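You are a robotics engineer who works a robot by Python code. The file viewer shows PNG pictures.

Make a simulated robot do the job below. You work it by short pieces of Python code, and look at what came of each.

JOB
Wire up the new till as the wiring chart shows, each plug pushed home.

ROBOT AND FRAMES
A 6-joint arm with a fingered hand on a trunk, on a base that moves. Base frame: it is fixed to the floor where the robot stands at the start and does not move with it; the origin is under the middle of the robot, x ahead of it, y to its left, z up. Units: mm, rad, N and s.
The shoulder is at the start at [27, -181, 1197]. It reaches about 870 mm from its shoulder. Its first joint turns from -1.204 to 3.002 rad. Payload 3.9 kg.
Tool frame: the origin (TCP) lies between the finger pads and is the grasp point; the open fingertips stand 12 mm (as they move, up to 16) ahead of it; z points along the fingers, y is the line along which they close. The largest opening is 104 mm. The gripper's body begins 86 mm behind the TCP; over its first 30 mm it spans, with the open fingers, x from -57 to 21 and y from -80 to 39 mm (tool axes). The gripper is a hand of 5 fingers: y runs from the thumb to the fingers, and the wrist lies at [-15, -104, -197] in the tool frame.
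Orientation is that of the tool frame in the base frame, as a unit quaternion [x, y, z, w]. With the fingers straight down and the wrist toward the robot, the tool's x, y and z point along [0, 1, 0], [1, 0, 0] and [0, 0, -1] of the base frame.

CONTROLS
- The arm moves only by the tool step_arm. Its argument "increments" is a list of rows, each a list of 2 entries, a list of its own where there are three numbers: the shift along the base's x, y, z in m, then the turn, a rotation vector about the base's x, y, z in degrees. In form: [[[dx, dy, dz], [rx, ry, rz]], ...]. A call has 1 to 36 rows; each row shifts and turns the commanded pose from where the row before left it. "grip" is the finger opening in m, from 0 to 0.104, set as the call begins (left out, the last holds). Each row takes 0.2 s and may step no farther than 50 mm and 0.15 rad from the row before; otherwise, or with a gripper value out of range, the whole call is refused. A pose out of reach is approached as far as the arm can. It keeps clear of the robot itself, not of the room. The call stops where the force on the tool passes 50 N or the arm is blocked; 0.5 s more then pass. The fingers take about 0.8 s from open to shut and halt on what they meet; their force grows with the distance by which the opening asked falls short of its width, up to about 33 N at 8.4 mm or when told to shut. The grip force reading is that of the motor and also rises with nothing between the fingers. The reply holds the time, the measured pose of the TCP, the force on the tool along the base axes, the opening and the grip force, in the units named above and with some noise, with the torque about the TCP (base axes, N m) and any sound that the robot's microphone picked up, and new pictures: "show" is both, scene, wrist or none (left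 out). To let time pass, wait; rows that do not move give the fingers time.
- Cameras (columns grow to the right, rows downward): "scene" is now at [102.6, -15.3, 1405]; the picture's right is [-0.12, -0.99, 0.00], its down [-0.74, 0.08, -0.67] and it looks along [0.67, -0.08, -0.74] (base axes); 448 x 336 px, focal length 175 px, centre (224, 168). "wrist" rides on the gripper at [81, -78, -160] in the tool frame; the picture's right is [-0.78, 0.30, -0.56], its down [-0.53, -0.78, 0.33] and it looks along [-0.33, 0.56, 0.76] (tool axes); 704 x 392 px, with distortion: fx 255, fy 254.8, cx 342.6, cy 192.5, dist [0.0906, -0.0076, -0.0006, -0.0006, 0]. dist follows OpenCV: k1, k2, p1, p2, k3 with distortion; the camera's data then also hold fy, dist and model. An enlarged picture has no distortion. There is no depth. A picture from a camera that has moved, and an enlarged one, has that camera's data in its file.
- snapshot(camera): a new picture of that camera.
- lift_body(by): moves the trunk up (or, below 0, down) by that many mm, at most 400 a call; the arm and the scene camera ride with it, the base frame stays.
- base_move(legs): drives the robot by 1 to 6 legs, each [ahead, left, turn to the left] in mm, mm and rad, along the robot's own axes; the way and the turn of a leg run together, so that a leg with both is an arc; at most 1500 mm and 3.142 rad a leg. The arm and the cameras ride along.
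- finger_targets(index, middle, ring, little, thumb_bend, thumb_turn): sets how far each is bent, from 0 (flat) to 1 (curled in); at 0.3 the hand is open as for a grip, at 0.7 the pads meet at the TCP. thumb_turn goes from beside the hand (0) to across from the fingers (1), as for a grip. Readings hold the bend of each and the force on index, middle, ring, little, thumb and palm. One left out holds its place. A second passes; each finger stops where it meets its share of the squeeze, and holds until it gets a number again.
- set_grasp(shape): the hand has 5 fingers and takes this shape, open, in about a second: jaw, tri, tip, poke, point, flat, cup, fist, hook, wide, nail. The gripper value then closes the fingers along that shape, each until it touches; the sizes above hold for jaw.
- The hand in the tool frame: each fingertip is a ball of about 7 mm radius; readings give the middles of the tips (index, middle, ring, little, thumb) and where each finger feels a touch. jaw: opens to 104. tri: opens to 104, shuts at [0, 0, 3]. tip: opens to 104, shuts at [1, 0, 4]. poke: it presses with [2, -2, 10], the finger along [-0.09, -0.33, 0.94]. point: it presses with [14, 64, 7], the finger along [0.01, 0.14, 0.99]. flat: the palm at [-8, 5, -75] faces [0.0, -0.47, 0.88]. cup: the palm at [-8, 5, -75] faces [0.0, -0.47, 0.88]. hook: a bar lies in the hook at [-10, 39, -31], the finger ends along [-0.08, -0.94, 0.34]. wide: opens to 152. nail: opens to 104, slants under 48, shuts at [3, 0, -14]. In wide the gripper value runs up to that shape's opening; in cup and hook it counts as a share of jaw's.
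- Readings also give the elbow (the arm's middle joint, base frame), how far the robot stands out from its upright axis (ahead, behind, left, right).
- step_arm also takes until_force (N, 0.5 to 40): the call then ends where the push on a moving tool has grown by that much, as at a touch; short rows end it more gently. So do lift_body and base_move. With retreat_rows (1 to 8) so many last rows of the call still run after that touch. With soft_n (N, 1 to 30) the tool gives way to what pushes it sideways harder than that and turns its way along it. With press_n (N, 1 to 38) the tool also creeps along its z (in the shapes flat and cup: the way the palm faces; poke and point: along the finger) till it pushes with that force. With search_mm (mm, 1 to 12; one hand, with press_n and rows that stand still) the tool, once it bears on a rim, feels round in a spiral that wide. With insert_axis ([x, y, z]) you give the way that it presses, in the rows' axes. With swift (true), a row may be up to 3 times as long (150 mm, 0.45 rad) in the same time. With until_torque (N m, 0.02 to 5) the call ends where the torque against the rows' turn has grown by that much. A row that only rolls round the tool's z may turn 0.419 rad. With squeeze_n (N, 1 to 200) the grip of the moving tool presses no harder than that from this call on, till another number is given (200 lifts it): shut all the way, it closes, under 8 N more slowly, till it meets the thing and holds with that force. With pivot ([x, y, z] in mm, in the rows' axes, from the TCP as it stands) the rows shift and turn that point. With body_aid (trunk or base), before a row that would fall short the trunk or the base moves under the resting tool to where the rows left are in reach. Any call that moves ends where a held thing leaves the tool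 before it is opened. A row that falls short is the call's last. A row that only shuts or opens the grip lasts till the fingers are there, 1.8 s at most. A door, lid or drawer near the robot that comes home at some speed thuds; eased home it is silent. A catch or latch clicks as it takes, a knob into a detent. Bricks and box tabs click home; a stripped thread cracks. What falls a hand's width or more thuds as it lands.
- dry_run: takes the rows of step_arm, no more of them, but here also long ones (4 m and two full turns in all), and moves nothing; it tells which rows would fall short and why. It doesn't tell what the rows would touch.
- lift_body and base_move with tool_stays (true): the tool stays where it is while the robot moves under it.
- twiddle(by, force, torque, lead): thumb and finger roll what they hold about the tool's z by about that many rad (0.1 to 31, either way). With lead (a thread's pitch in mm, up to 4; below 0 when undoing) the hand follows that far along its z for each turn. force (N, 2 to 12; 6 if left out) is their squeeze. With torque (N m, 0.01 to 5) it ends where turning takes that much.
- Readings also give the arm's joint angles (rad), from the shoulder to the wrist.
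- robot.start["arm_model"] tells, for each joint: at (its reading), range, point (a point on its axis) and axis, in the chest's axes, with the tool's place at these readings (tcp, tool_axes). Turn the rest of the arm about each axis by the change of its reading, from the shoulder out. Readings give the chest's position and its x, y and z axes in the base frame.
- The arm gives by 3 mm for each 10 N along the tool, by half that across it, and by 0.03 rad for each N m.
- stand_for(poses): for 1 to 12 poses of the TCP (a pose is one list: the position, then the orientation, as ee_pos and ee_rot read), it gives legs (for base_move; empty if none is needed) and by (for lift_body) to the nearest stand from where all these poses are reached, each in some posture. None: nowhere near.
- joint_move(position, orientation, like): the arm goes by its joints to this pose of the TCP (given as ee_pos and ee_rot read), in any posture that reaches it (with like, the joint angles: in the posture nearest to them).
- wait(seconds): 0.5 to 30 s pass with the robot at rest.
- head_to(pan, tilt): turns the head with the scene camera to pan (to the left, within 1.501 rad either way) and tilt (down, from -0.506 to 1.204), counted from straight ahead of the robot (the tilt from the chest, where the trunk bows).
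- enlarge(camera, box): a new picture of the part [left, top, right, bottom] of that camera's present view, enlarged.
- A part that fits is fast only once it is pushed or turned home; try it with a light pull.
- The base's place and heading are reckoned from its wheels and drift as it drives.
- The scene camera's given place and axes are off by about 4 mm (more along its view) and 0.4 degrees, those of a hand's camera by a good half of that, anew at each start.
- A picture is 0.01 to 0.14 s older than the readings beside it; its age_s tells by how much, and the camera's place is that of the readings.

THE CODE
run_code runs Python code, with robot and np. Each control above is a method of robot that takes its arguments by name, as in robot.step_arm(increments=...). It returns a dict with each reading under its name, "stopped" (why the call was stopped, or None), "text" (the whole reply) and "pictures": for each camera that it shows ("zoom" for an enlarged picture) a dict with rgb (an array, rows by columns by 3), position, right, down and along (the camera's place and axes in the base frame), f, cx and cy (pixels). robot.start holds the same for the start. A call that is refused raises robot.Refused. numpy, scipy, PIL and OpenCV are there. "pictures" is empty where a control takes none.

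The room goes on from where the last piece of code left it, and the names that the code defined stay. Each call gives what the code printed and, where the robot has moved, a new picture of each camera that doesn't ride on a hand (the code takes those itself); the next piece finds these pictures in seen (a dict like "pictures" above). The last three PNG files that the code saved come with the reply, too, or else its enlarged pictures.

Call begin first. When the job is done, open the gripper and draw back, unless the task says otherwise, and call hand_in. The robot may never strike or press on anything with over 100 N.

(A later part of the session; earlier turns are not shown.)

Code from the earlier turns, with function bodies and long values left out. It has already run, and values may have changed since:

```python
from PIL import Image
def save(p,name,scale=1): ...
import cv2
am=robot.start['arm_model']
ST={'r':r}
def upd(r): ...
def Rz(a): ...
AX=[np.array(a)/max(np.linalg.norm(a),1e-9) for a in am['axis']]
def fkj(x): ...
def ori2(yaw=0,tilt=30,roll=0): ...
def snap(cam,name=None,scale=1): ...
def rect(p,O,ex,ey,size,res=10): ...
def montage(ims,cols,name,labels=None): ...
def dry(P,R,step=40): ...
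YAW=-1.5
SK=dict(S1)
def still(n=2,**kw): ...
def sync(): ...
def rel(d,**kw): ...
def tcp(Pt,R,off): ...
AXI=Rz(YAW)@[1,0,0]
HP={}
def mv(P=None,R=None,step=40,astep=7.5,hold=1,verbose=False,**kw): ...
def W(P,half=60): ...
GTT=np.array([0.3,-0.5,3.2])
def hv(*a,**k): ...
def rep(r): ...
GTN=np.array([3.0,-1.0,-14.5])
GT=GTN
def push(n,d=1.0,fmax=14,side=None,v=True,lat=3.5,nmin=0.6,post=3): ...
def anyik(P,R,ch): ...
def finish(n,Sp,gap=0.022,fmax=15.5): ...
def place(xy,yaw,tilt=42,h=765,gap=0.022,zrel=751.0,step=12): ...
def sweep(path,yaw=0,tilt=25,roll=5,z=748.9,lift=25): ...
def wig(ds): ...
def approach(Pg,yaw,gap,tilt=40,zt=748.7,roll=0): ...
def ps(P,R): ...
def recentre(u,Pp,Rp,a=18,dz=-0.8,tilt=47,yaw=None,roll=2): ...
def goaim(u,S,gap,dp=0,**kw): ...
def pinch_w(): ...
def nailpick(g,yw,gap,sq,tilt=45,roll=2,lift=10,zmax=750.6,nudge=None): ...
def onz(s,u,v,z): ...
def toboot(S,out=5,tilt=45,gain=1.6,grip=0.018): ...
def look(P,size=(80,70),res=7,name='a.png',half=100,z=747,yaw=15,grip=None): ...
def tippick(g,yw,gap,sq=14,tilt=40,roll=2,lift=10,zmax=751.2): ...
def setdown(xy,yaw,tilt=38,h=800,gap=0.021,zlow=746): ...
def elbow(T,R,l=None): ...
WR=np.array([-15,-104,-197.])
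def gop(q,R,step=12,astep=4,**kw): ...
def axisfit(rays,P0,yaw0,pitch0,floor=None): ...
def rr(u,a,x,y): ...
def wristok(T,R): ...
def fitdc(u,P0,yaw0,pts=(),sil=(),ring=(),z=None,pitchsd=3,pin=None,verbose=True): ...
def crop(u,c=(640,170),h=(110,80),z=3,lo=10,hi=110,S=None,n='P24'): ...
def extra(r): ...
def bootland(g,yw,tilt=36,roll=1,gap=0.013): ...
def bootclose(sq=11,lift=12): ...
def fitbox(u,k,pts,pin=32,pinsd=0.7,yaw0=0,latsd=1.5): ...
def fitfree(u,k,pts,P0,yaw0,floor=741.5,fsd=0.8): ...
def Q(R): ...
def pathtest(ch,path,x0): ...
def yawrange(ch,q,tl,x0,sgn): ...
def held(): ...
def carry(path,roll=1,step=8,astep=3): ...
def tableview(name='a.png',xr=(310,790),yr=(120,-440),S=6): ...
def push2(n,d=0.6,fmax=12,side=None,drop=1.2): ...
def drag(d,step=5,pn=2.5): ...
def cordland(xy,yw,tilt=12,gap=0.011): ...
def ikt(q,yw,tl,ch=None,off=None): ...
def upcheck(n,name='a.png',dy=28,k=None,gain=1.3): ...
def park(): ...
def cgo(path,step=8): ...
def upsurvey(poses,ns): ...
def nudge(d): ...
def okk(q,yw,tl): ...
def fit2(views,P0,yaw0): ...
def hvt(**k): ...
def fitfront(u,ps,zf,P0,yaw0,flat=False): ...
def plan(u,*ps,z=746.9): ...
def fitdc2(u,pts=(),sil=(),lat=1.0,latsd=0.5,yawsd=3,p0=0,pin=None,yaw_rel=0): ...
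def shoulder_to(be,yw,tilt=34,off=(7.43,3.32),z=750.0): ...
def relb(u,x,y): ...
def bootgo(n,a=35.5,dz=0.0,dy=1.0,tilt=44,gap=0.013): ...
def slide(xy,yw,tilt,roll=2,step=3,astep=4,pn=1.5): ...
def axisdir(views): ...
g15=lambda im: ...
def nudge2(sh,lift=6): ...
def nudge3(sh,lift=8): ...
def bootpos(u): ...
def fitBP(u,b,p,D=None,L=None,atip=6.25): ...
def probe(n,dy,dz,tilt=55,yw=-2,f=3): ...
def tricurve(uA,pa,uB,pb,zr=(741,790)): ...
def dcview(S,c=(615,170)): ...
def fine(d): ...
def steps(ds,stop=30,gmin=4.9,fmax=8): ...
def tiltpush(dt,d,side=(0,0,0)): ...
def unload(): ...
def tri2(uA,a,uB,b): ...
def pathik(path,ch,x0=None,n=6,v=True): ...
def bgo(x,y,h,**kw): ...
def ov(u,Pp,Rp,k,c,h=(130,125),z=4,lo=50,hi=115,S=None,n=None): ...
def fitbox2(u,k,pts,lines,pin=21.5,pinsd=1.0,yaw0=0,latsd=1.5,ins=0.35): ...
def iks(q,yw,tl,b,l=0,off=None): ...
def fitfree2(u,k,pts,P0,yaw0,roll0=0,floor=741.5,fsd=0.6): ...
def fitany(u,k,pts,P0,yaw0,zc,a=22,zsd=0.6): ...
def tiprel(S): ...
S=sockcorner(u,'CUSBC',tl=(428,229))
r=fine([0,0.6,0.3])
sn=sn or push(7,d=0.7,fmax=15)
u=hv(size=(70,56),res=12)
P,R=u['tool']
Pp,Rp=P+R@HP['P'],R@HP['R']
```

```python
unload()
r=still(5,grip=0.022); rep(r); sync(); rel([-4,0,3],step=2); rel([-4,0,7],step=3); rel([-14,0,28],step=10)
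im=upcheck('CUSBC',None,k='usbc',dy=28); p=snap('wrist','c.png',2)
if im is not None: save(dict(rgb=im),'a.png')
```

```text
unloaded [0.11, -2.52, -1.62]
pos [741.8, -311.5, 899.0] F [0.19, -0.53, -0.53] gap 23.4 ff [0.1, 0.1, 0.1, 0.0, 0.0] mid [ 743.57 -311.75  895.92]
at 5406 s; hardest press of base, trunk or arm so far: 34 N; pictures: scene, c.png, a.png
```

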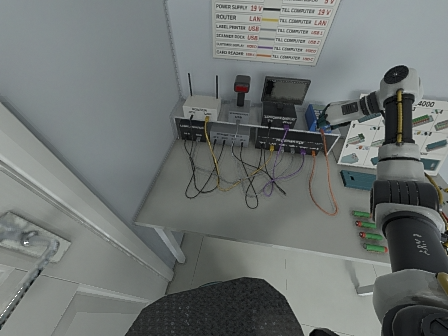

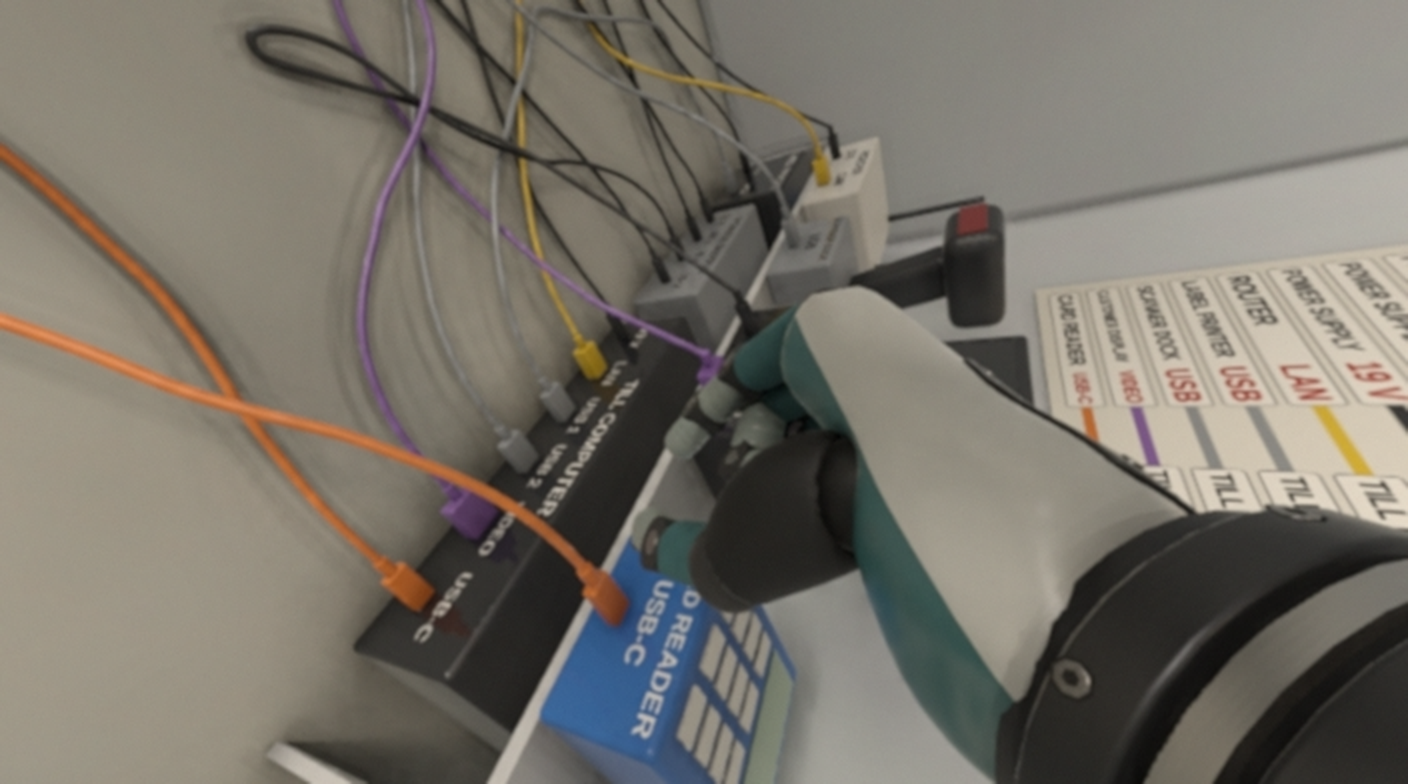

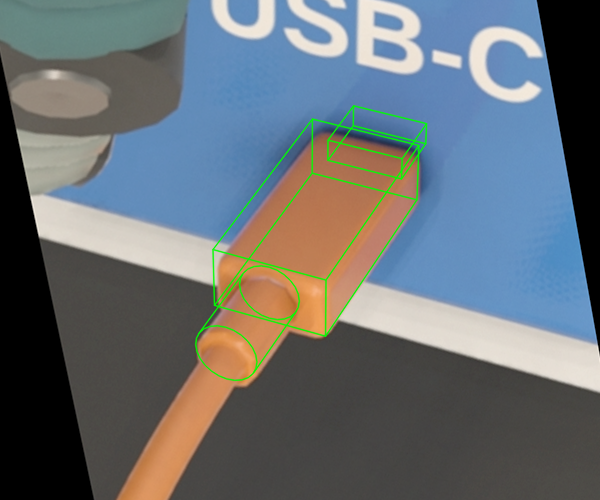

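```python
ok=cgo([((680,-280,965),5,25)],step=15)
r=upd(robot.lift_body(by=60,tool_stays=True)); sync(); print(r['stopped'],r['chest position'])
def rowview(q,yw,tl,ns,size=(44,56),res=9,half=45):
    R=ori2(yw,tl,1); T=tcp(q,R,GT); t=dry(T,R); w=T+R@WR
    print(q,t[:50],'wrist',w.round())
    if 'short' in t or w[0]>705: return None
    mv(T,R,step=25,astep=5); upd(robot.wait(seconds=0.6)); out=[]
    for n in ns:
        c=SK[n]-AXI*14; z=W(c,half)
        if z is None: continue
        im=rect(z,c,list(Rz(YAW)@[0,-1,0]),list(-AXI),size,res); im=np.ascontiguousarray((255*(np.clip(im,0,255)/255.)**(1/1.7)).astype(np.uint8)); out.append((n,im,z))
    return out
o=rowview((690,-190,965),0,6,['TUSBC','TVID','TUSB2'])
o2=rowview((690,-60,965),0,6,['TUSB1','TLAN','T19'])
montage([x[1] for x in (o+o2)[::-1]],3,'a.png',labels=[x[0] for x in (o+o2)[::-1]])
```

```text
(680, -280, 965) [0.2, 0.1, 0.8] 
None [-26.3, 3.8, 1201.3]
(690, -190, 965) every row is in reach wrist [ 684. -297. 1164.]
(690, -60, 965) every row is in reach wrist [ 684. -167. 1164.]
at 5414 s; hardest press of base, trunk or arm so far: 34 N; pictures: scene, a.png
```

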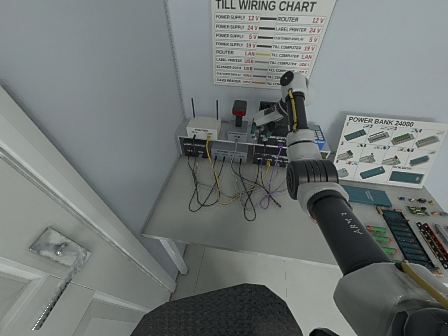

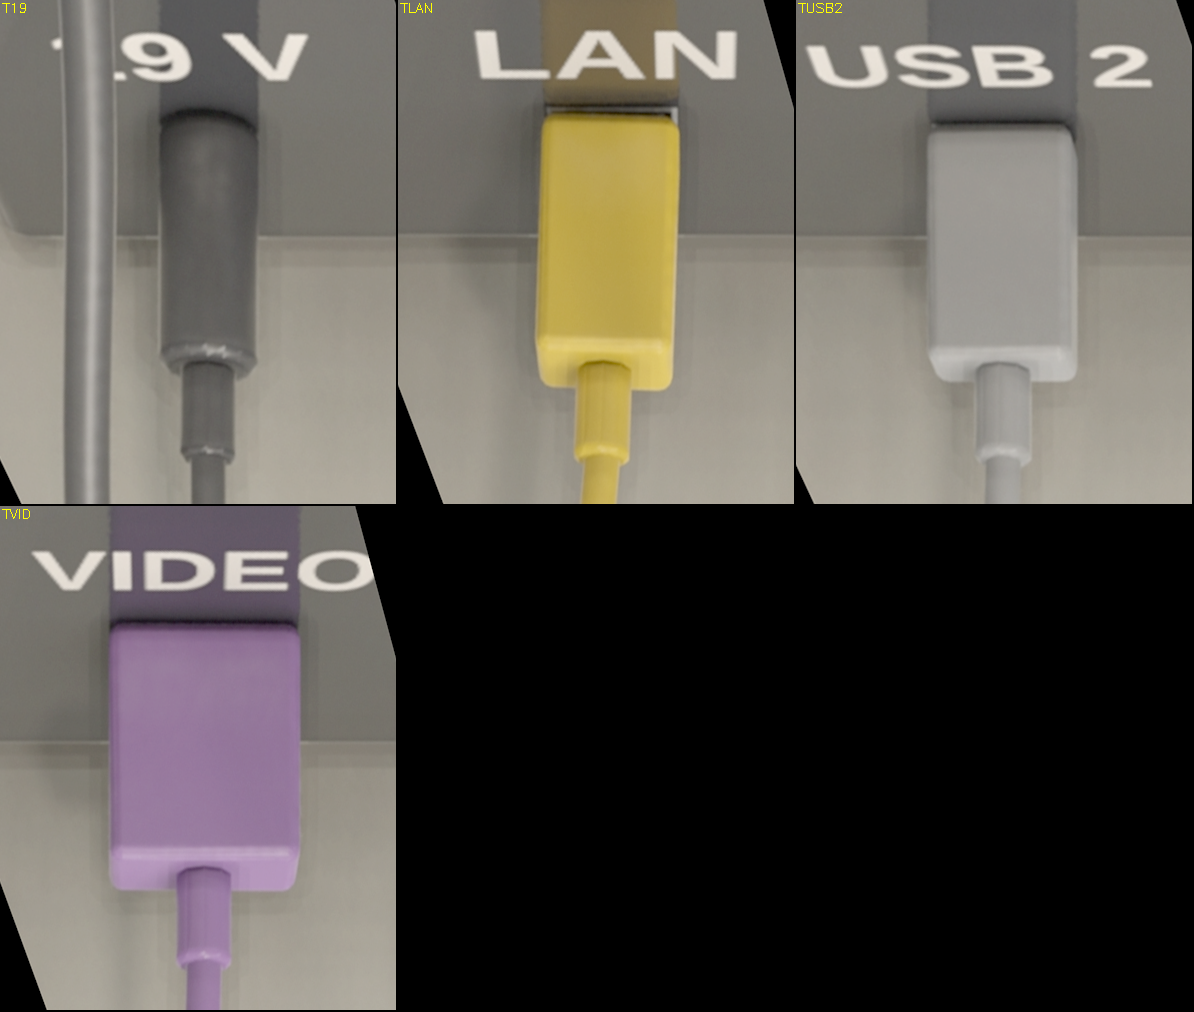

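```python
o3=rowview((690,-125,965),0,6,['TUSB1'])
o4=rowview((690,-265,965),0,6,['TUSBC'])
cgo([((690,-60,975),0,6)],step=25)
o5=rowview((690,85,965),0,6,['S19','S5'])
o6=rowview((690,165,965),0,6,['S5','S24','S12'])
oo=[x for o_ in (o3,o4,o5,o6) if o_ for x in o_]
montage([x[1] for x in oo],4,'a.png',labels=[x[0] for x in oo])
```

```text
(690, -125, 965) every row is in reach wrist [ 684. -232. 1164.]
(690, -265, 965) would fall short: row 4 (row 4: the arm is stretch wrist [ 684. -372. 1164.]
(690, -60, 975) [0.7, -0.4, 0.0] 
(690, 85, 965) every row is in reach wrist [ 684.  -22. 1164.]
(690, 165, 965) would fall short: row 2, 3 (row 2: the arm is stre wrist [ 684.   58. 1164.]
at 5420 s; hardest press of base, trunk or arm so far: 34 N; pictures: scene, a.png
```

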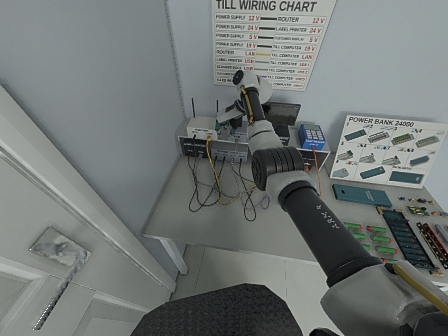

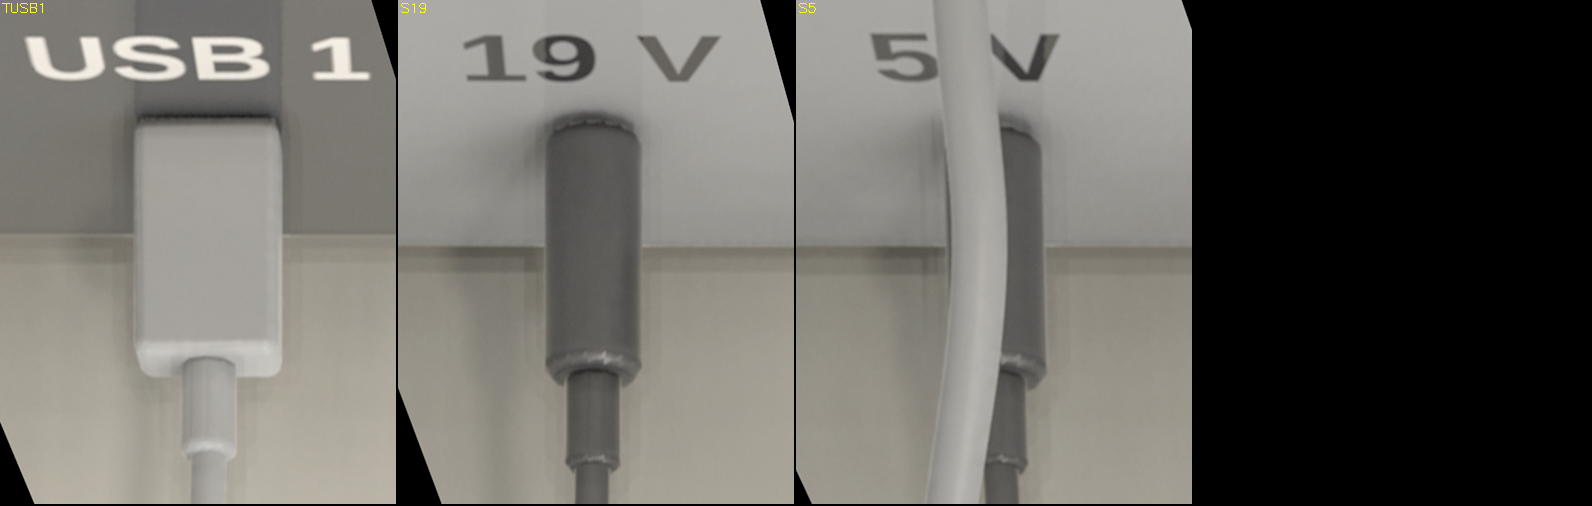

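```python
o6=rowview((670,150,940),0,12,['S5','S24','S12'])
o7=None
for q,yw,tl in (((665,235,935),5,18),((650,235,935),10,20),((640,230,930),15,22),((640,215,930),20,25)):
    o7=rowview(q,yw,tl,['S12','PUSB','P24'])
    if o7: break
oo=[x for o_ in (o6,o7) if o_ for x in o_]
montage([x[1] for x in oo],3,'a.png',labels=[x[0] for x in oo])
```

```text
(670, 150, 940) every row is in reach wrist [ 643.   43. 1137.]
(665, 235, 935) every row is in reach wrist [ 627.  124. 1128.]
at 5423 s; hardest press of base, trunk or arm so far: 34 N; pictures: scene, a.png
```

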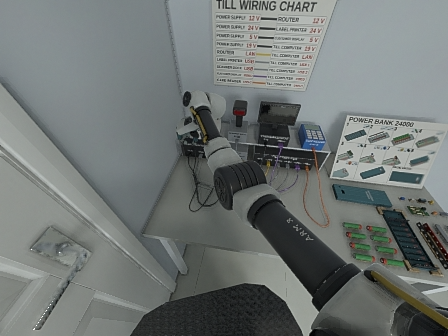

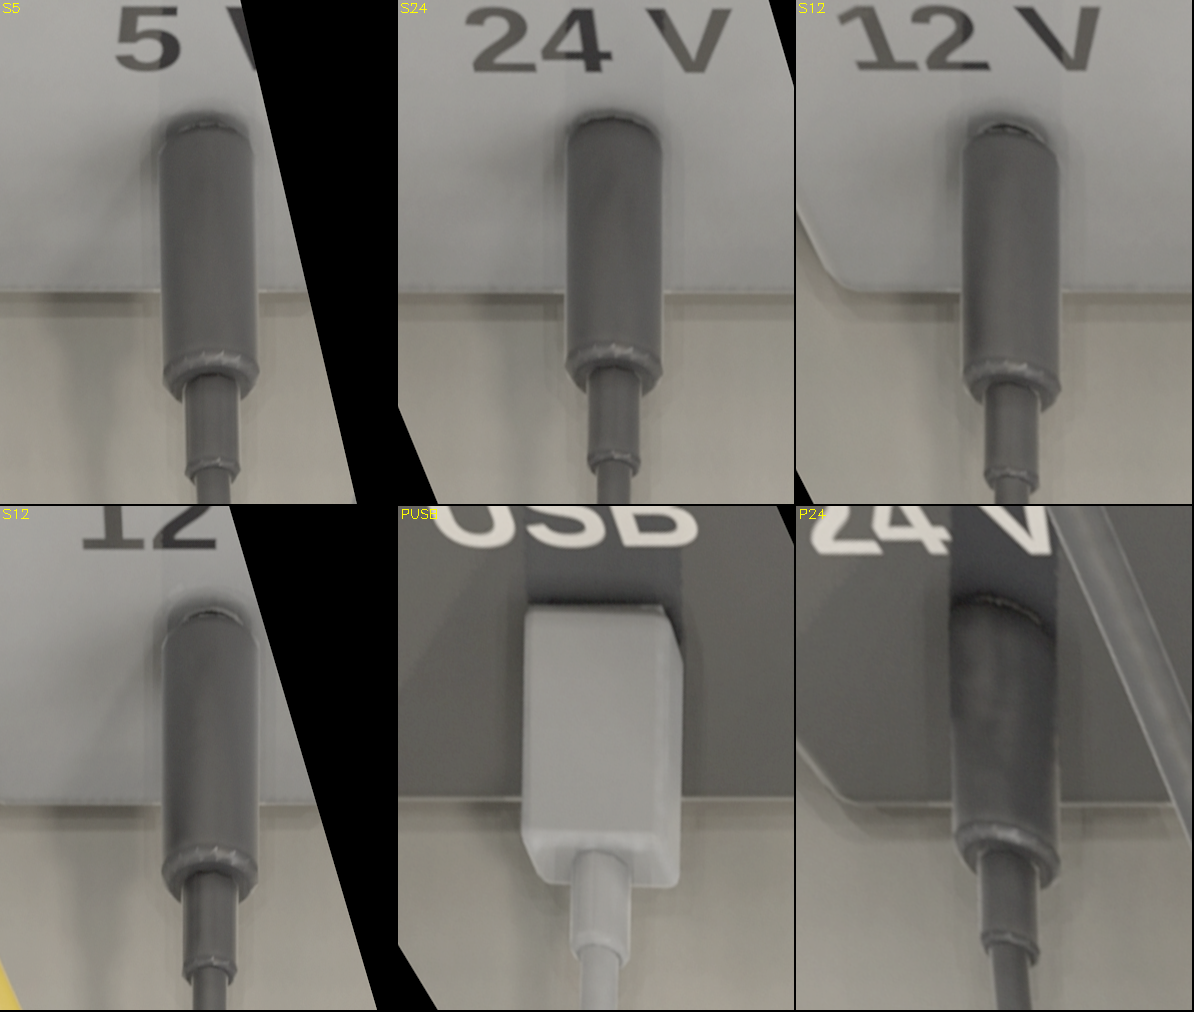

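```python
def rowview2(q,yw,tl,ns,zp,size=(26,52),res=16,half=30):
    R=ori2(yw,tl,1); T=tcp(q,R,GT); t=dry(T,R); w=T+R@WR
    print(q,t[:50],'wrist',w.round())
    if 'short' in t or w[0]>705: return []
    mv(T,R,step=25,astep=5); upd(robot.wait(seconds=0.6)); out=[]
    for n in ns:
        c=SK[n].copy(); c[2]=zp; ref=SK['S24'] if n[0]=='S' and n!='SUSB' else SK[n]; c=c-AXI*((c-ref)@AXI)-AXI*15; z=W(c,half)
        if z is None: continue
        im=rect(z,c,list(Rz(YAW)@[0,-1,0]),list(-AXI),size,res); im=np.ascontiguousarray((255*np.clip((im-15.)/130,0,1)**0.7).astype(np.uint8))
        for y in range(0,im.shape[0],50): cv2.putText(im,str(y),(0,y+4),0,0.35,(255,255,0),1); cv2.line(im,(25,y),(45,y),(255,0,0),1)
        d=z['position']-c; print(n,'angle',np.degrees(np.arctan2(-d[0],d[2])).round(1)); out.append((n,im,z))
    return out
oo=[]
for q,yw,tl in (((685,172,925),0,8),((678,172,925),0,10),((672,172,925),0,12)):
    oo=rowview2(q,yw,tl,['S12','S24'],770.6)
    if oo: break
oo+=rowview2((q[0],128,925),yw,tl,['S24','S5'],770.6)
montage([x[1] for x in oo],4,'a.png',labels=[x[0] for x in oo])
```

```text
(685, 172, 925) would fall short: row 2 (row 2: the arm is stretch wrist [ 672.   65. 1124.]
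(678, 172, 925) every row is in reach wrist [ 658.   65. 1123.]
S12 angle 31.8
S24 angle 31.6
(678, 128, 925) every row is in reach wrist [ 658.   21. 1123.]
S24 angle 31.7
S5 angle 31.5
at 5427 s; hardest press of base, trunk or arm so far: 34 N; pictures: scene, a.png
```

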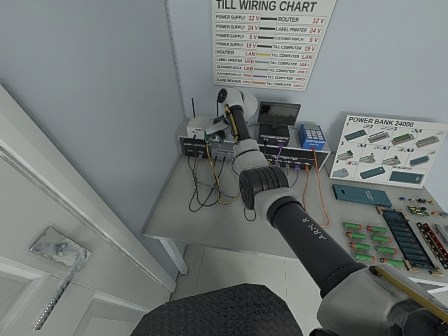

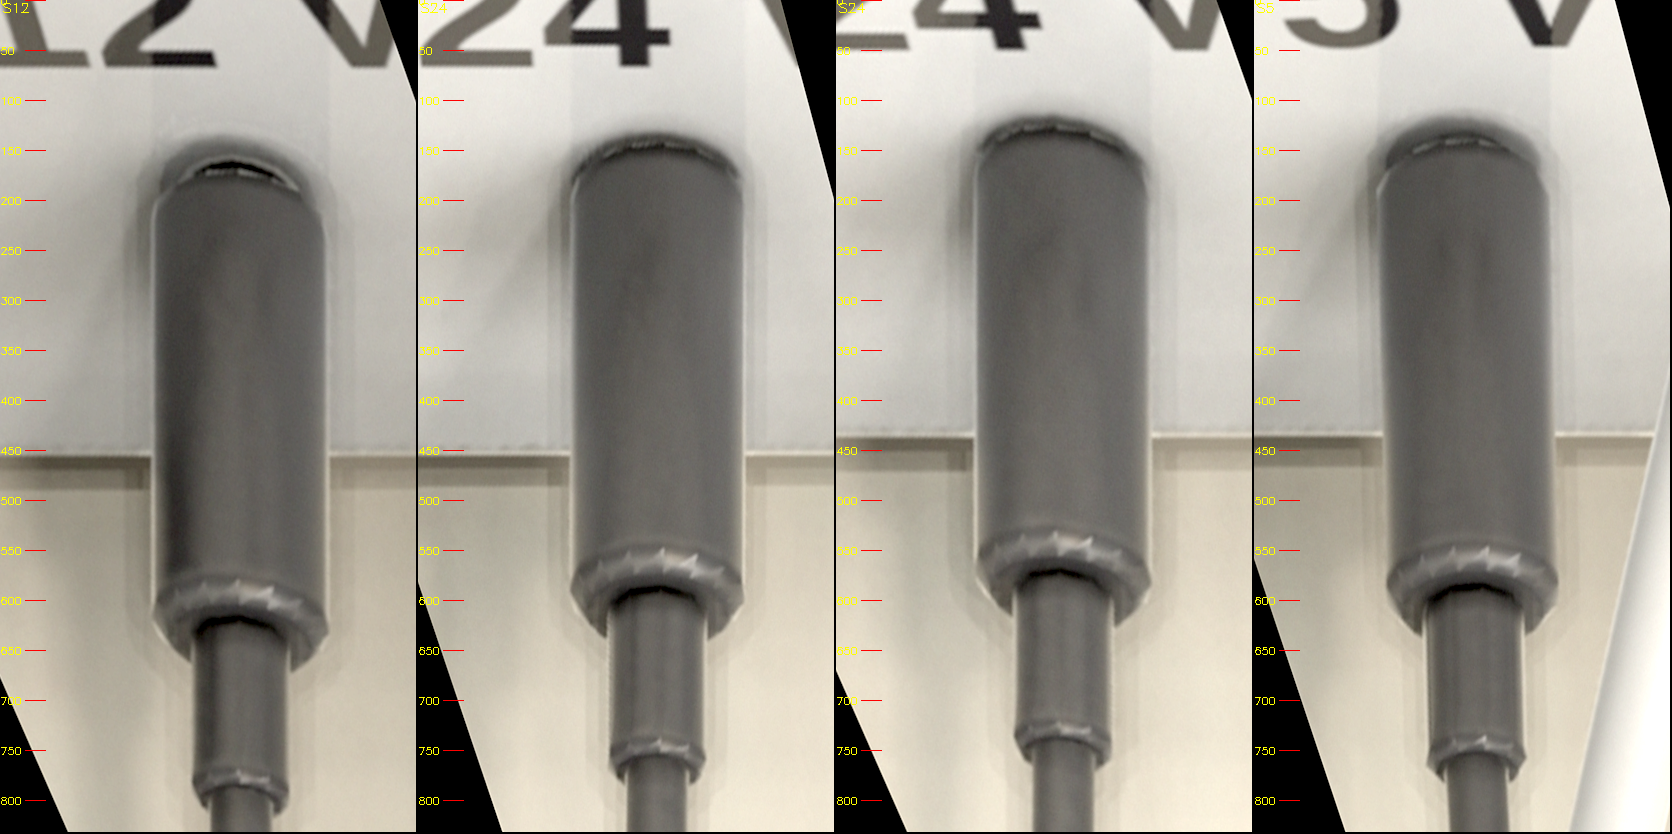

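```python
steep=oo
cgo([((600,150,925),0,20)],step=25)
oo=rowview2((575,160,850),0,35,['S12','S24','S5'],770.6,size=(26,90),res=11)
montage([x[1] for x in oo],4,'a.png',labels=[x[0] for x in oo]); p=snap('wrist','c.png',2)
```

```text
(600, 150, 925) [1.1, -0.5, 1.1] 
(575, 160, 850) would fall short: row 2, 3 (row 2: the arm would m wrist [ 473.   54. 1021.]
Traceback (most recent call last):
  File "code861", line 4, in <module>
    montage([x[1] for x in oo],4,'a.png',labels=[x[0] for x in oo]); p=snap('wrist','c.png',2)
    ~~~~~~~^^^^^^^^^^^^^^^^^^^^^^^^^^^^^^^^^^^^^^^^^^^^^^^^^^^^^^^^
  File "code19", line 19, in montage
    h=max(i.shape[0] for i in ims);w=max(i.shape[1] for i in ims); rows=(len(ims)+cols-1)//cols
ValueError: max() iterable argument is empty
at 5428 s; hardest press of base, trunk or arm so far: 34 N; pictures: scene
```

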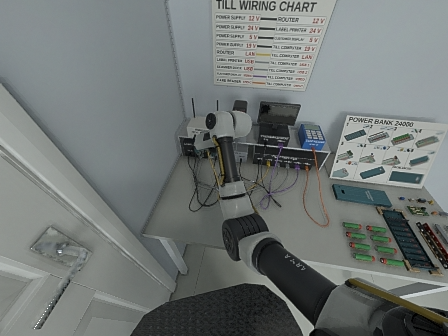

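```python
oo=[]
for q,yw,tl in (((590,165,860),20,35),((600,165,865),25,35),((610,150,875),15,40),((620,160,885),20,40)):
    oo=rowview2(q,yw,tl,['S12','S24','S5'],770.6,size=(26,90),res=11)
    if oo: break
montage([x[1] for x in oo],4,'a.png',labels=[x[0] for x in oo]); p=snap('wrist','c.png',2)
```

```text
(590, 165, 860) every row is in reach wrist [ 530.   30. 1031.]
S12 angle 58.3
at 5430 s; hardest press of base, trunk or arm so far: 34 N; pictures: scene, a.png, c.png
```

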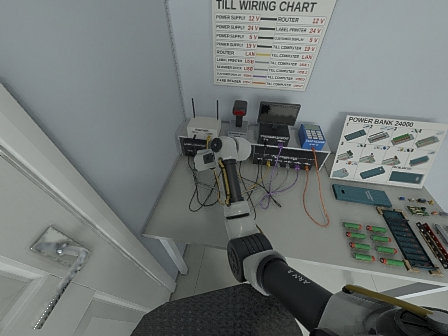

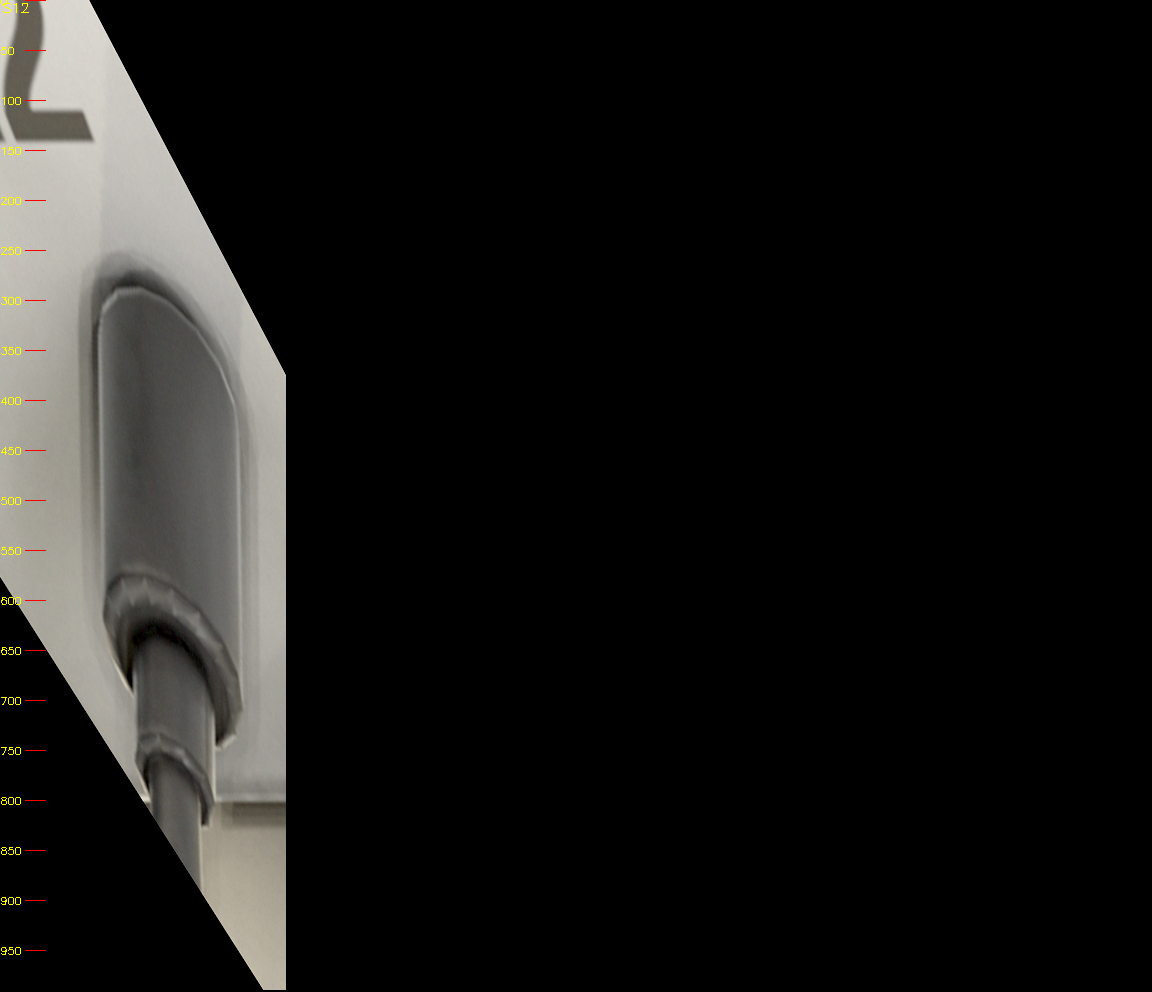

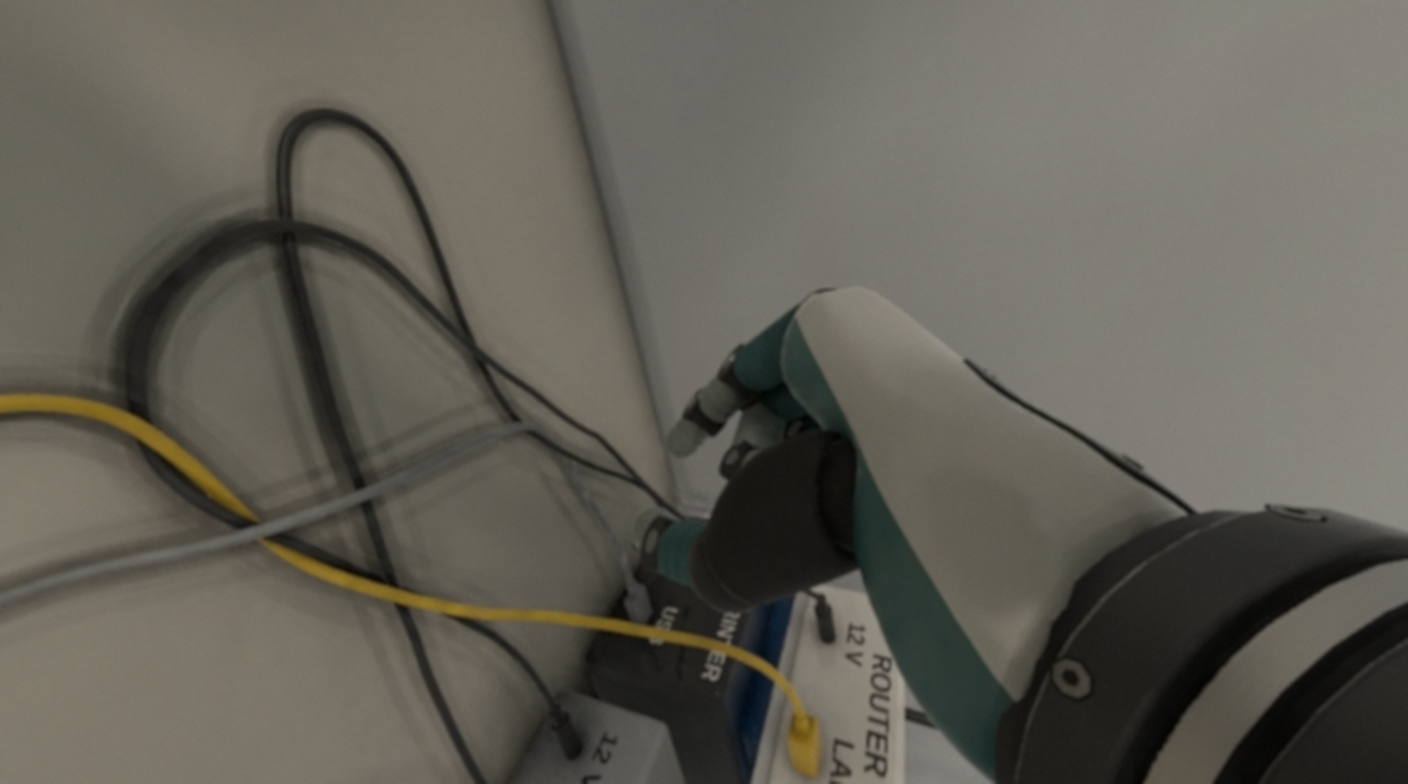

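```python
low=oo+rowview2((589,121,860),20,35,['S24'],770.6,size=(26,90),res=11)+rowview2((588,76,860),20,35,['S5'],770.6,size=(26,90),res=11)
montage([x[1][80:480] for x in low],3,'a.png',labels=[x[0] for x in low])
im=Image.open('a.png'); im.resize((im.width*2,im.height*2),Image.LANCZOS).save('a.png')
```

```text
(589, 121, 860) every row is in reach wrist [ 529.  -14. 1031.]
S24 angle 58.2
(588, 76, 860) every row is in reach wrist [ 528.  -59. 1031.]
S5 angle 58.4
at 5434 s; hardest press of base, trunk or arm so far: 34 N; pictures: scene, a.png
```

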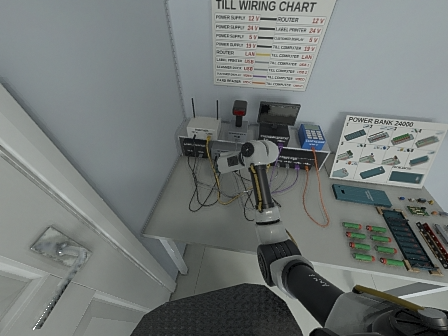

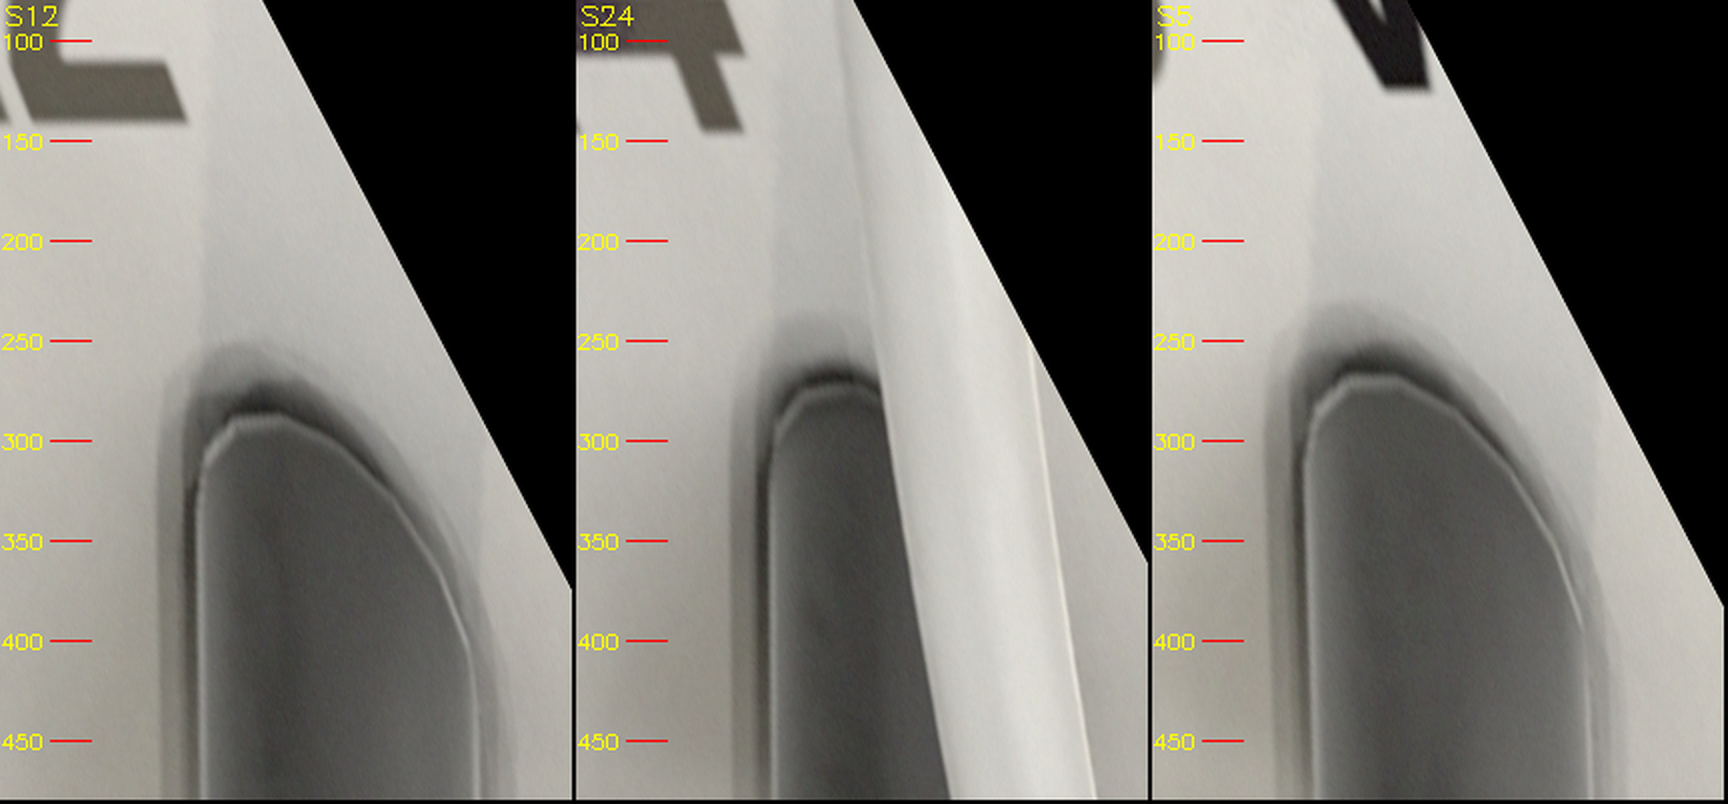

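```python
r=still(2); rep(r); print(r['shape'],r['robot x, y, heading'],r['chest position'])
for n in ('S12','S5','S19','P24','T19','TLAN'):
    for yw in (-2,10):
        R=ori2(yw,40,1); T=tcp(SK[n]-AXI*31,R,GT); print(n,yw,SK[n].round(1),dry(T,R)[:60],elbow(T,R),wristok(T,R)[1:])
pA=snap('wrist','c.png',2)
tableview('b.png',xr=(430,790),yr=(330,-200))
```

```text
pos [586.4, 76.8, 863.8] F [-0.08, -0.02, -0.01] gap 23.4 ff [0.0, 0.0, 0.1, 0.1, 0.0] mid [588.45  77.4  860.96]  
tip [-21.9, 13.8, 0.318] [-29.0, 6.5, 1202.0]
Traceback (most recent call last):
  File "code864", line 4, in <module>
    R=ori2(yw,40,1); T=tcp(SK[n]-AXI*31,R,GT); print(n,yw,SK[n].round(1),dry(T,R)[:60],elbow(T,R),wristok(T,R)[1:])
                                                                                       ~~~~~^^^^^
  File "code249", line 4, in elbow
    x,e,el=ik2(np.array(T,float),R,ch,x0,80); return (round(float(x[2]),2),round(float(el[2]))) if e<1 else (-1,0)
           ~~~^^^^^^^^^^^^^^^^^^^^^^^^^^^^^^
  File "code10", line 15, in ik2
    p,Rr,Jm,ps=fkj(x); e=np.r_[Pc-p,200*Rot.from_matrix(Rc@Rr.T).as_rotvec()]
               ~~~^^^
  File "code10", line 9, in fkj
    ps.append(R@PT[i]+t); as_.append(R@AX[i]); Ri=rod(AX[i],x[k]-am['at'][i]); t=R@(PT[i]-Ri@PT[i])+t; R=R@Ri
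              ~^~~~~~
ValueError: matmul: Input operand 1 has a mismatch in its core dimension 0, with gufunc signature (n?,k),(k,m?)->(n?,m?) (size 5 is different from 3)
at 5434 s; hardest press of base, trunk or arm so far: 34 N; pictures: scene
```

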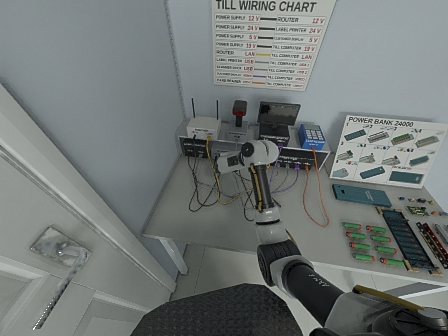

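```python
print(am.keys()); print(am['point'], np.array(AX).round(2))
PT=np.array(am['point'],float)
p_,R_,J_,ps_=fkj(np.delete(np.array(ST['r']['joint angles']),2)); c_=np.array(ST['r']['chest position']); C_=np.array(ST['r']['chest axes']).T
print(c_+C_@p_,ST['r']['ee_pos'])
for n in ('S12','S5','S19','P24','T19','TLAN'):
    for yw in (-2,10):
        R=ori2(yw,40,1); T=tcp(SK[n]-AXI*31,R,GT); print(n,yw,SK[n].round(1),dry(T,R)[:60],elbow(T,R),wristok(T,R)[1:])
pA=snap('wrist','c.png',2)
tableview('b.png',xr=(430,790),yr=(330,-200))
```

```text
dict_keys(['at', 'range', 'point', 'axis', 'slides', 'tcp', 'tool_axes'])
[[40.3, -106.8, 1.5], [40.3, -176.5, 1.8], [8.8, -267.6, 25.6], [-46.8, -480.0, 105.2], [15.1, -475.7, 185.4], [167.4, -470.5, 337.3], [203.3, -470.8, 295.6]] [[-0.   -1.    0.  ]
 [-0.6  -0.   -0.8 ]
 [ 0.    0.    0.  ]
 [-0.74  0.4   0.55]
 [ 0.67  0.31  0.68]
 [ 0.23 -0.95  0.21]
 [ 0.65 -0.01 -0.76]]
[585.3   79.77 864.51] [586.4, 76.8, 863.8]
S12 -2 [771.4 137.6 769.7] would fall short: row 5 (row 5: the arm is stretched; short  (0.31, 1061) (array([620.,  37., 931.]), 145)
S12 10 [771.4 137.6 769.7] would fall short: row 5 (row 5: the arm is stretched; short  (-1, 0) (array([644.,  14., 931.]), 121)
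S5 -2 [767.4  48.5 770.6] every row is in reach (0.85, 983) (array([616., -53., 932.]), 147)
S5 10 [767.4  48.5 770.6] every row is in reach (0.63, 1018) (array([640., -75., 932.]), 122)
S19 -2 [765.8   4.5 770.4] every row is in reach (0.94, 972) (array([614., -97., 932.]), 147)
S19 10 [765.8   4.5 770.4] every row is in reach (0.73, 1004) (array([ 638., -119.,  932.]), 123)
P24 -2 [775.2 280.4 771.8] would fall short: row 6, 7 (row 6: the arm is stretched; sho (-1, 0) (array([624., 179., 933.]), 145)
P24 10 [775.2 280.4 771.8] would fall short: row 5, 6, 7 (row 5: the arm is stretched;  (-1, 0) (array([647., 157., 933.]), 121)
T19 -2 [762.2 -88.9 770.8] every row is in reach (1.02, 966) (array([ 611., -190.,  932.]), 148)
T19 10 [762.2 -88.9 770.8] every row is in reach (0.78, 1001) (array([ 635., -213.,  932.]), 124)
TLAN -2 [ 760.5 -136.2  770.3] every row is in reach (1.0, 972) (array([ 609., -237.,  932.]), 149)
TLAN 10 [ 760.5 -136.2  770.3] every row is in reach (0.7, 1013) (array([ 633., -260.,  932.]), 124)
at 5434 s; hardest press of base, trunk or arm so far: 34 N; pictures: scene, c.png, b.png
```

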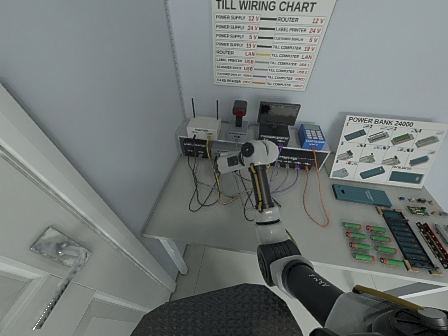

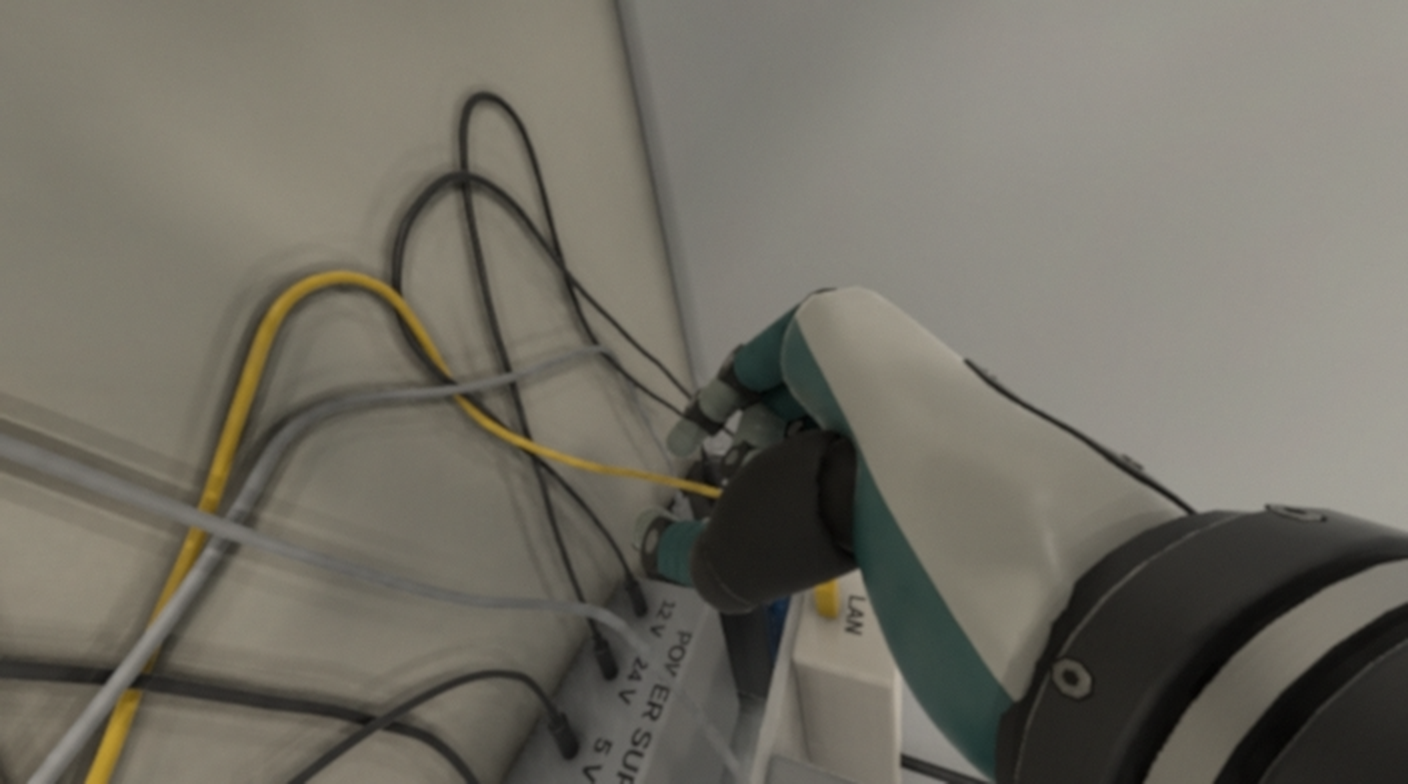

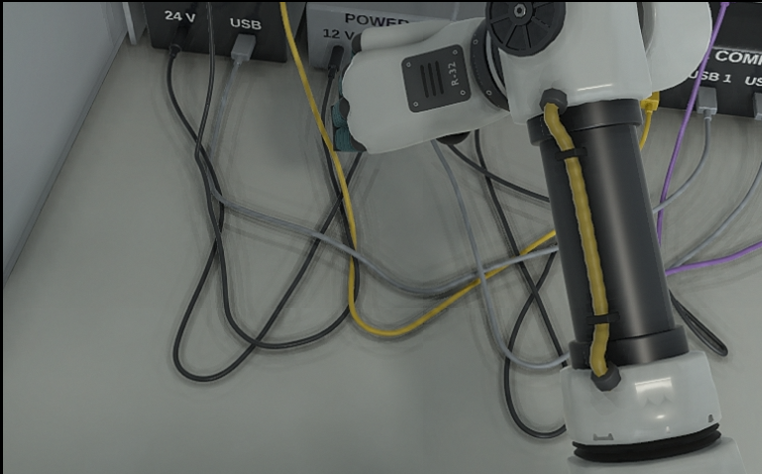

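```python
print(GT,GTT,GTN,AXI,WR)
print({k:np.round(v,1).tolist() for k,v in SK.items()})
r=upd(robot.wait(seconds=0.5)); print(r['text'])
```

```text
[ 0.3 -0.5  3.2] [ 0.3 -0.5  3.2] [  3.   -1.  -14.5] [ 1.   -0.04  0.  ] [ -15. -104. -197.]
{'R12': [778.4, 240.7, 891.6], 'RLAN': [775.4, 171.0, 891.4], 'SUSB': [765.8, 35.4, 893.4], 'D5': [760.5, -99.1, 893.4], 'DVID': [757.4, -169.5, 893.5], 'P24': [775.2, 280.4, 771.8], 'PUSB': [773.0, 221.0, 771.0], 'S12': [771.4, 137.6, 769.7], 'S24': [769.3, 93.6, 770.7], 'S5': [767.4, 48.5, 770.6], 'S19': [765.8, 4.5, 770.4], 'T19': [762.2, -88.9, 770.8], 'TLAN': [760.5, -136.2, 770.3], 'TUSB1': [758.8, -184.1, 770.3], 'TUSB2': [757.0, -232.1, 770.5], 'TVID': [755.3, -280.1, 770.3], 'TUSBC': [753.6, -328.2, 771.0], 'CUSBC': [754.8, -313.7, 892.6]}
time_s: 5434.5
ee_pos: [586.4, 76.8, 863.8]
ee_rot: [-0.163, 0.939, 0.062, 0.297]
wrist_force: [-1.1, 0.0, -0.8]
mean force: [0.15, -0.15, -0.39]
wrist_torque: [0.01, -0.03, 0.01]
finger_gap: 23.4
gripper_force: 0.1
shape: tip
bend: [0.61, 0.93, 0.95, 0.96, 0.61, 1.0]
finger forces: [0.0, 0.0, 0.0, 0.1, 0.0, 0.0]
fingertips: [[-0.1, 18.9, 3.9], [-8.8, -4.3, -46.9], [-25.4, -7.4, -54.4], [-36.0, -7.8, -62.8], [-0.1, -19.3, 3.2]]
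joint angles: [0.541, 0.021, 0.0, 1.684, 0.702, -1.562, -1.597]
elbow: [235.4, -103.9, 922.2]
trunk travel left (down, up): [-306.0, 151.0]
robot x, y, heading: [-21.9, 13.8, 0.318]
stands out: [618.0, 321.0, 289.0, 286.0]
chest position: [-29.0, 6.5, 1202.0]
chest axes: [[0.9487, 0.3098, -0.0632], [-0.3103, 0.9506, 0.0019], [0.0606, 0.0177, 0.998]]
head pan, tilt: [-0.202, 0.742]
hardest press of base, trunk or arm so far: 34 N
at 5435 s; hardest press of base, trunk or arm so far: 34 N; pictures: scene
```

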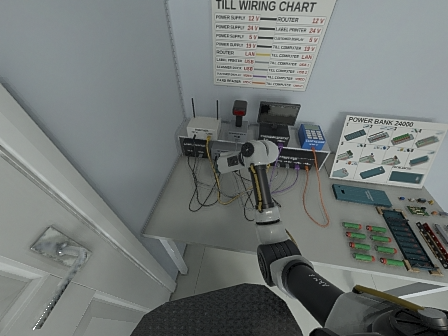

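```python
sync()
u=tableview('a.png',xr=(450,790),yr=(330,-150),S=6)
p=snap('wrist','b.png',2)
for l in (0,-60,-100,-140):
    for b in ([-21.9,13.8,0.318],[-21.9,13.8,0.45],[10,40,0.45]):
        print(l,b,[iks(q,yw,tl,b,l) for q,yw,tl in [((736,139,771),-2,40),((755,138,771),-2,40),((680,72,800),-2,40),((732,50,771),-2,40)]])
```

```text
0 [-21.9, 13.8, 0.318] ['(m0.3 j3 0.4 el[329, -31, 1044])', 'X', '(m0.3 j3 1.3 el[251, -78, 935])', '(m0.3 j3 0.9 el[303, -88, 979])']
0 [-21.9, 13.8, 0.45] ['(m0.3 j3 0.8 el[315, -39, 984])', '(m0.3 j3 0.6 el[340, -33, 1018])', '(m0.3 j3 1.4 el[257, -102, 918])', '(m0.3 j3 1.1 el[302, -104, 952])']
0 [10, 40, 0.45] ['(m0.3 j3 1.1 el[311, -38, 941])', '(m0.3 j3 1.0 el[330, -35, 958])', '(m0.3 j3 1.6 el[261, -106, 901])', '(m0.3 j3 1.3 el[302, -110, 925])']
-60 [-21.9, 13.8, 0.318] ['(m0.3 j3 1.0 el[310, -28, 916])', '(m0.3 j3 0.9 el[328, -29, 937])', '(m0.3 j3 1.5 el[265, -70, 862])', '(m0.3 j3 1.2 el[303, -89, 887])']
-60 [-21.9, 13.8, 0.45] ['(m0.3 j3 1.2 el[314, -40, 890])', '(m0.3 j3 1.1 el[331, -38, 906])', '(m0.3 j3 1.7 el[276, -102, 848])', '(m0.3 j3 1.4 el[309, -113, 870])']
-60 [10, 40, 0.45] ['(m0.3 j3 1.4 el[319, -37, 861])', '(m0.3 j3 1.3 el[335, -36, 873])', '(m0.3 j3 1.8 el[284, -110, 833])', '(m0.3 j3 1.6 el[316, -122, 852])']
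-100 [-21.9, 13.8, 0.318] ['(m0.3 j3 1.2 el[316, -22, 864])', '(m0.3 j3 1.1 el[332, -24, 879])', '(m0.3 j3 1.7 el[283, -63, 819])', '(m0.3 j3 1.4 el[314, -87, 838])']
-100 [-21.9, 13.8, 0.45] ['(m0.3 j3 1.4 el[325, -36, 840])', '(m0.3 j3 1.3 el[339, -35, 854])', '(m0.3 j3 1.8 el[296, -100, 806])', '(m0.3 j3 1.5 el[323, -117, 824])']
-100 [10, 40, 0.45] ['(m0.3 j3 1.6 el[333, -33, 815])', '(m0.3 j3 1.5 el[348, -33, 826])', '(m0.3 j3 2.0 el[308, -112, 793])', '(m0.3 j3 1.7 el[332, -129, 809])']
-140 [-21.9, 13.8, 0.318] ['(m0.3 j3 1.4 el[329, -13, 819])', '(m0.3 j3 1.3 el[343, -17, 832])', '(m0.3 j3 1.8 el[305, -54, 781])', '(m0.3 j3 1.6 el[331, -84, 795])']
-140 [-21.9, 13.8, 0.45] ['(m0.3 j3 1.5 el[341, -29, 797])', '(m0.3 j3 1.4 el[354, -30, 809])', '(m0.3 j3 1.9 el[322, -96, 768])', '(m0.3 j3 1.7 el[343, -119, 783])']
-140 [10, 40, 0.45] ['(m0.3 j3 1.7 el[353, -27, 774])', '(m0.3 j3 1.6 el[366, -28, 784])', '(m0.3 j3 2.1 el[336, -112, 756])', '(m0.3 j3 1.8 el[354, -135, 771])']
at 5435 s; hardest press of base, trunk or arm so far: 34 N; pictures: a.png, b.png
```

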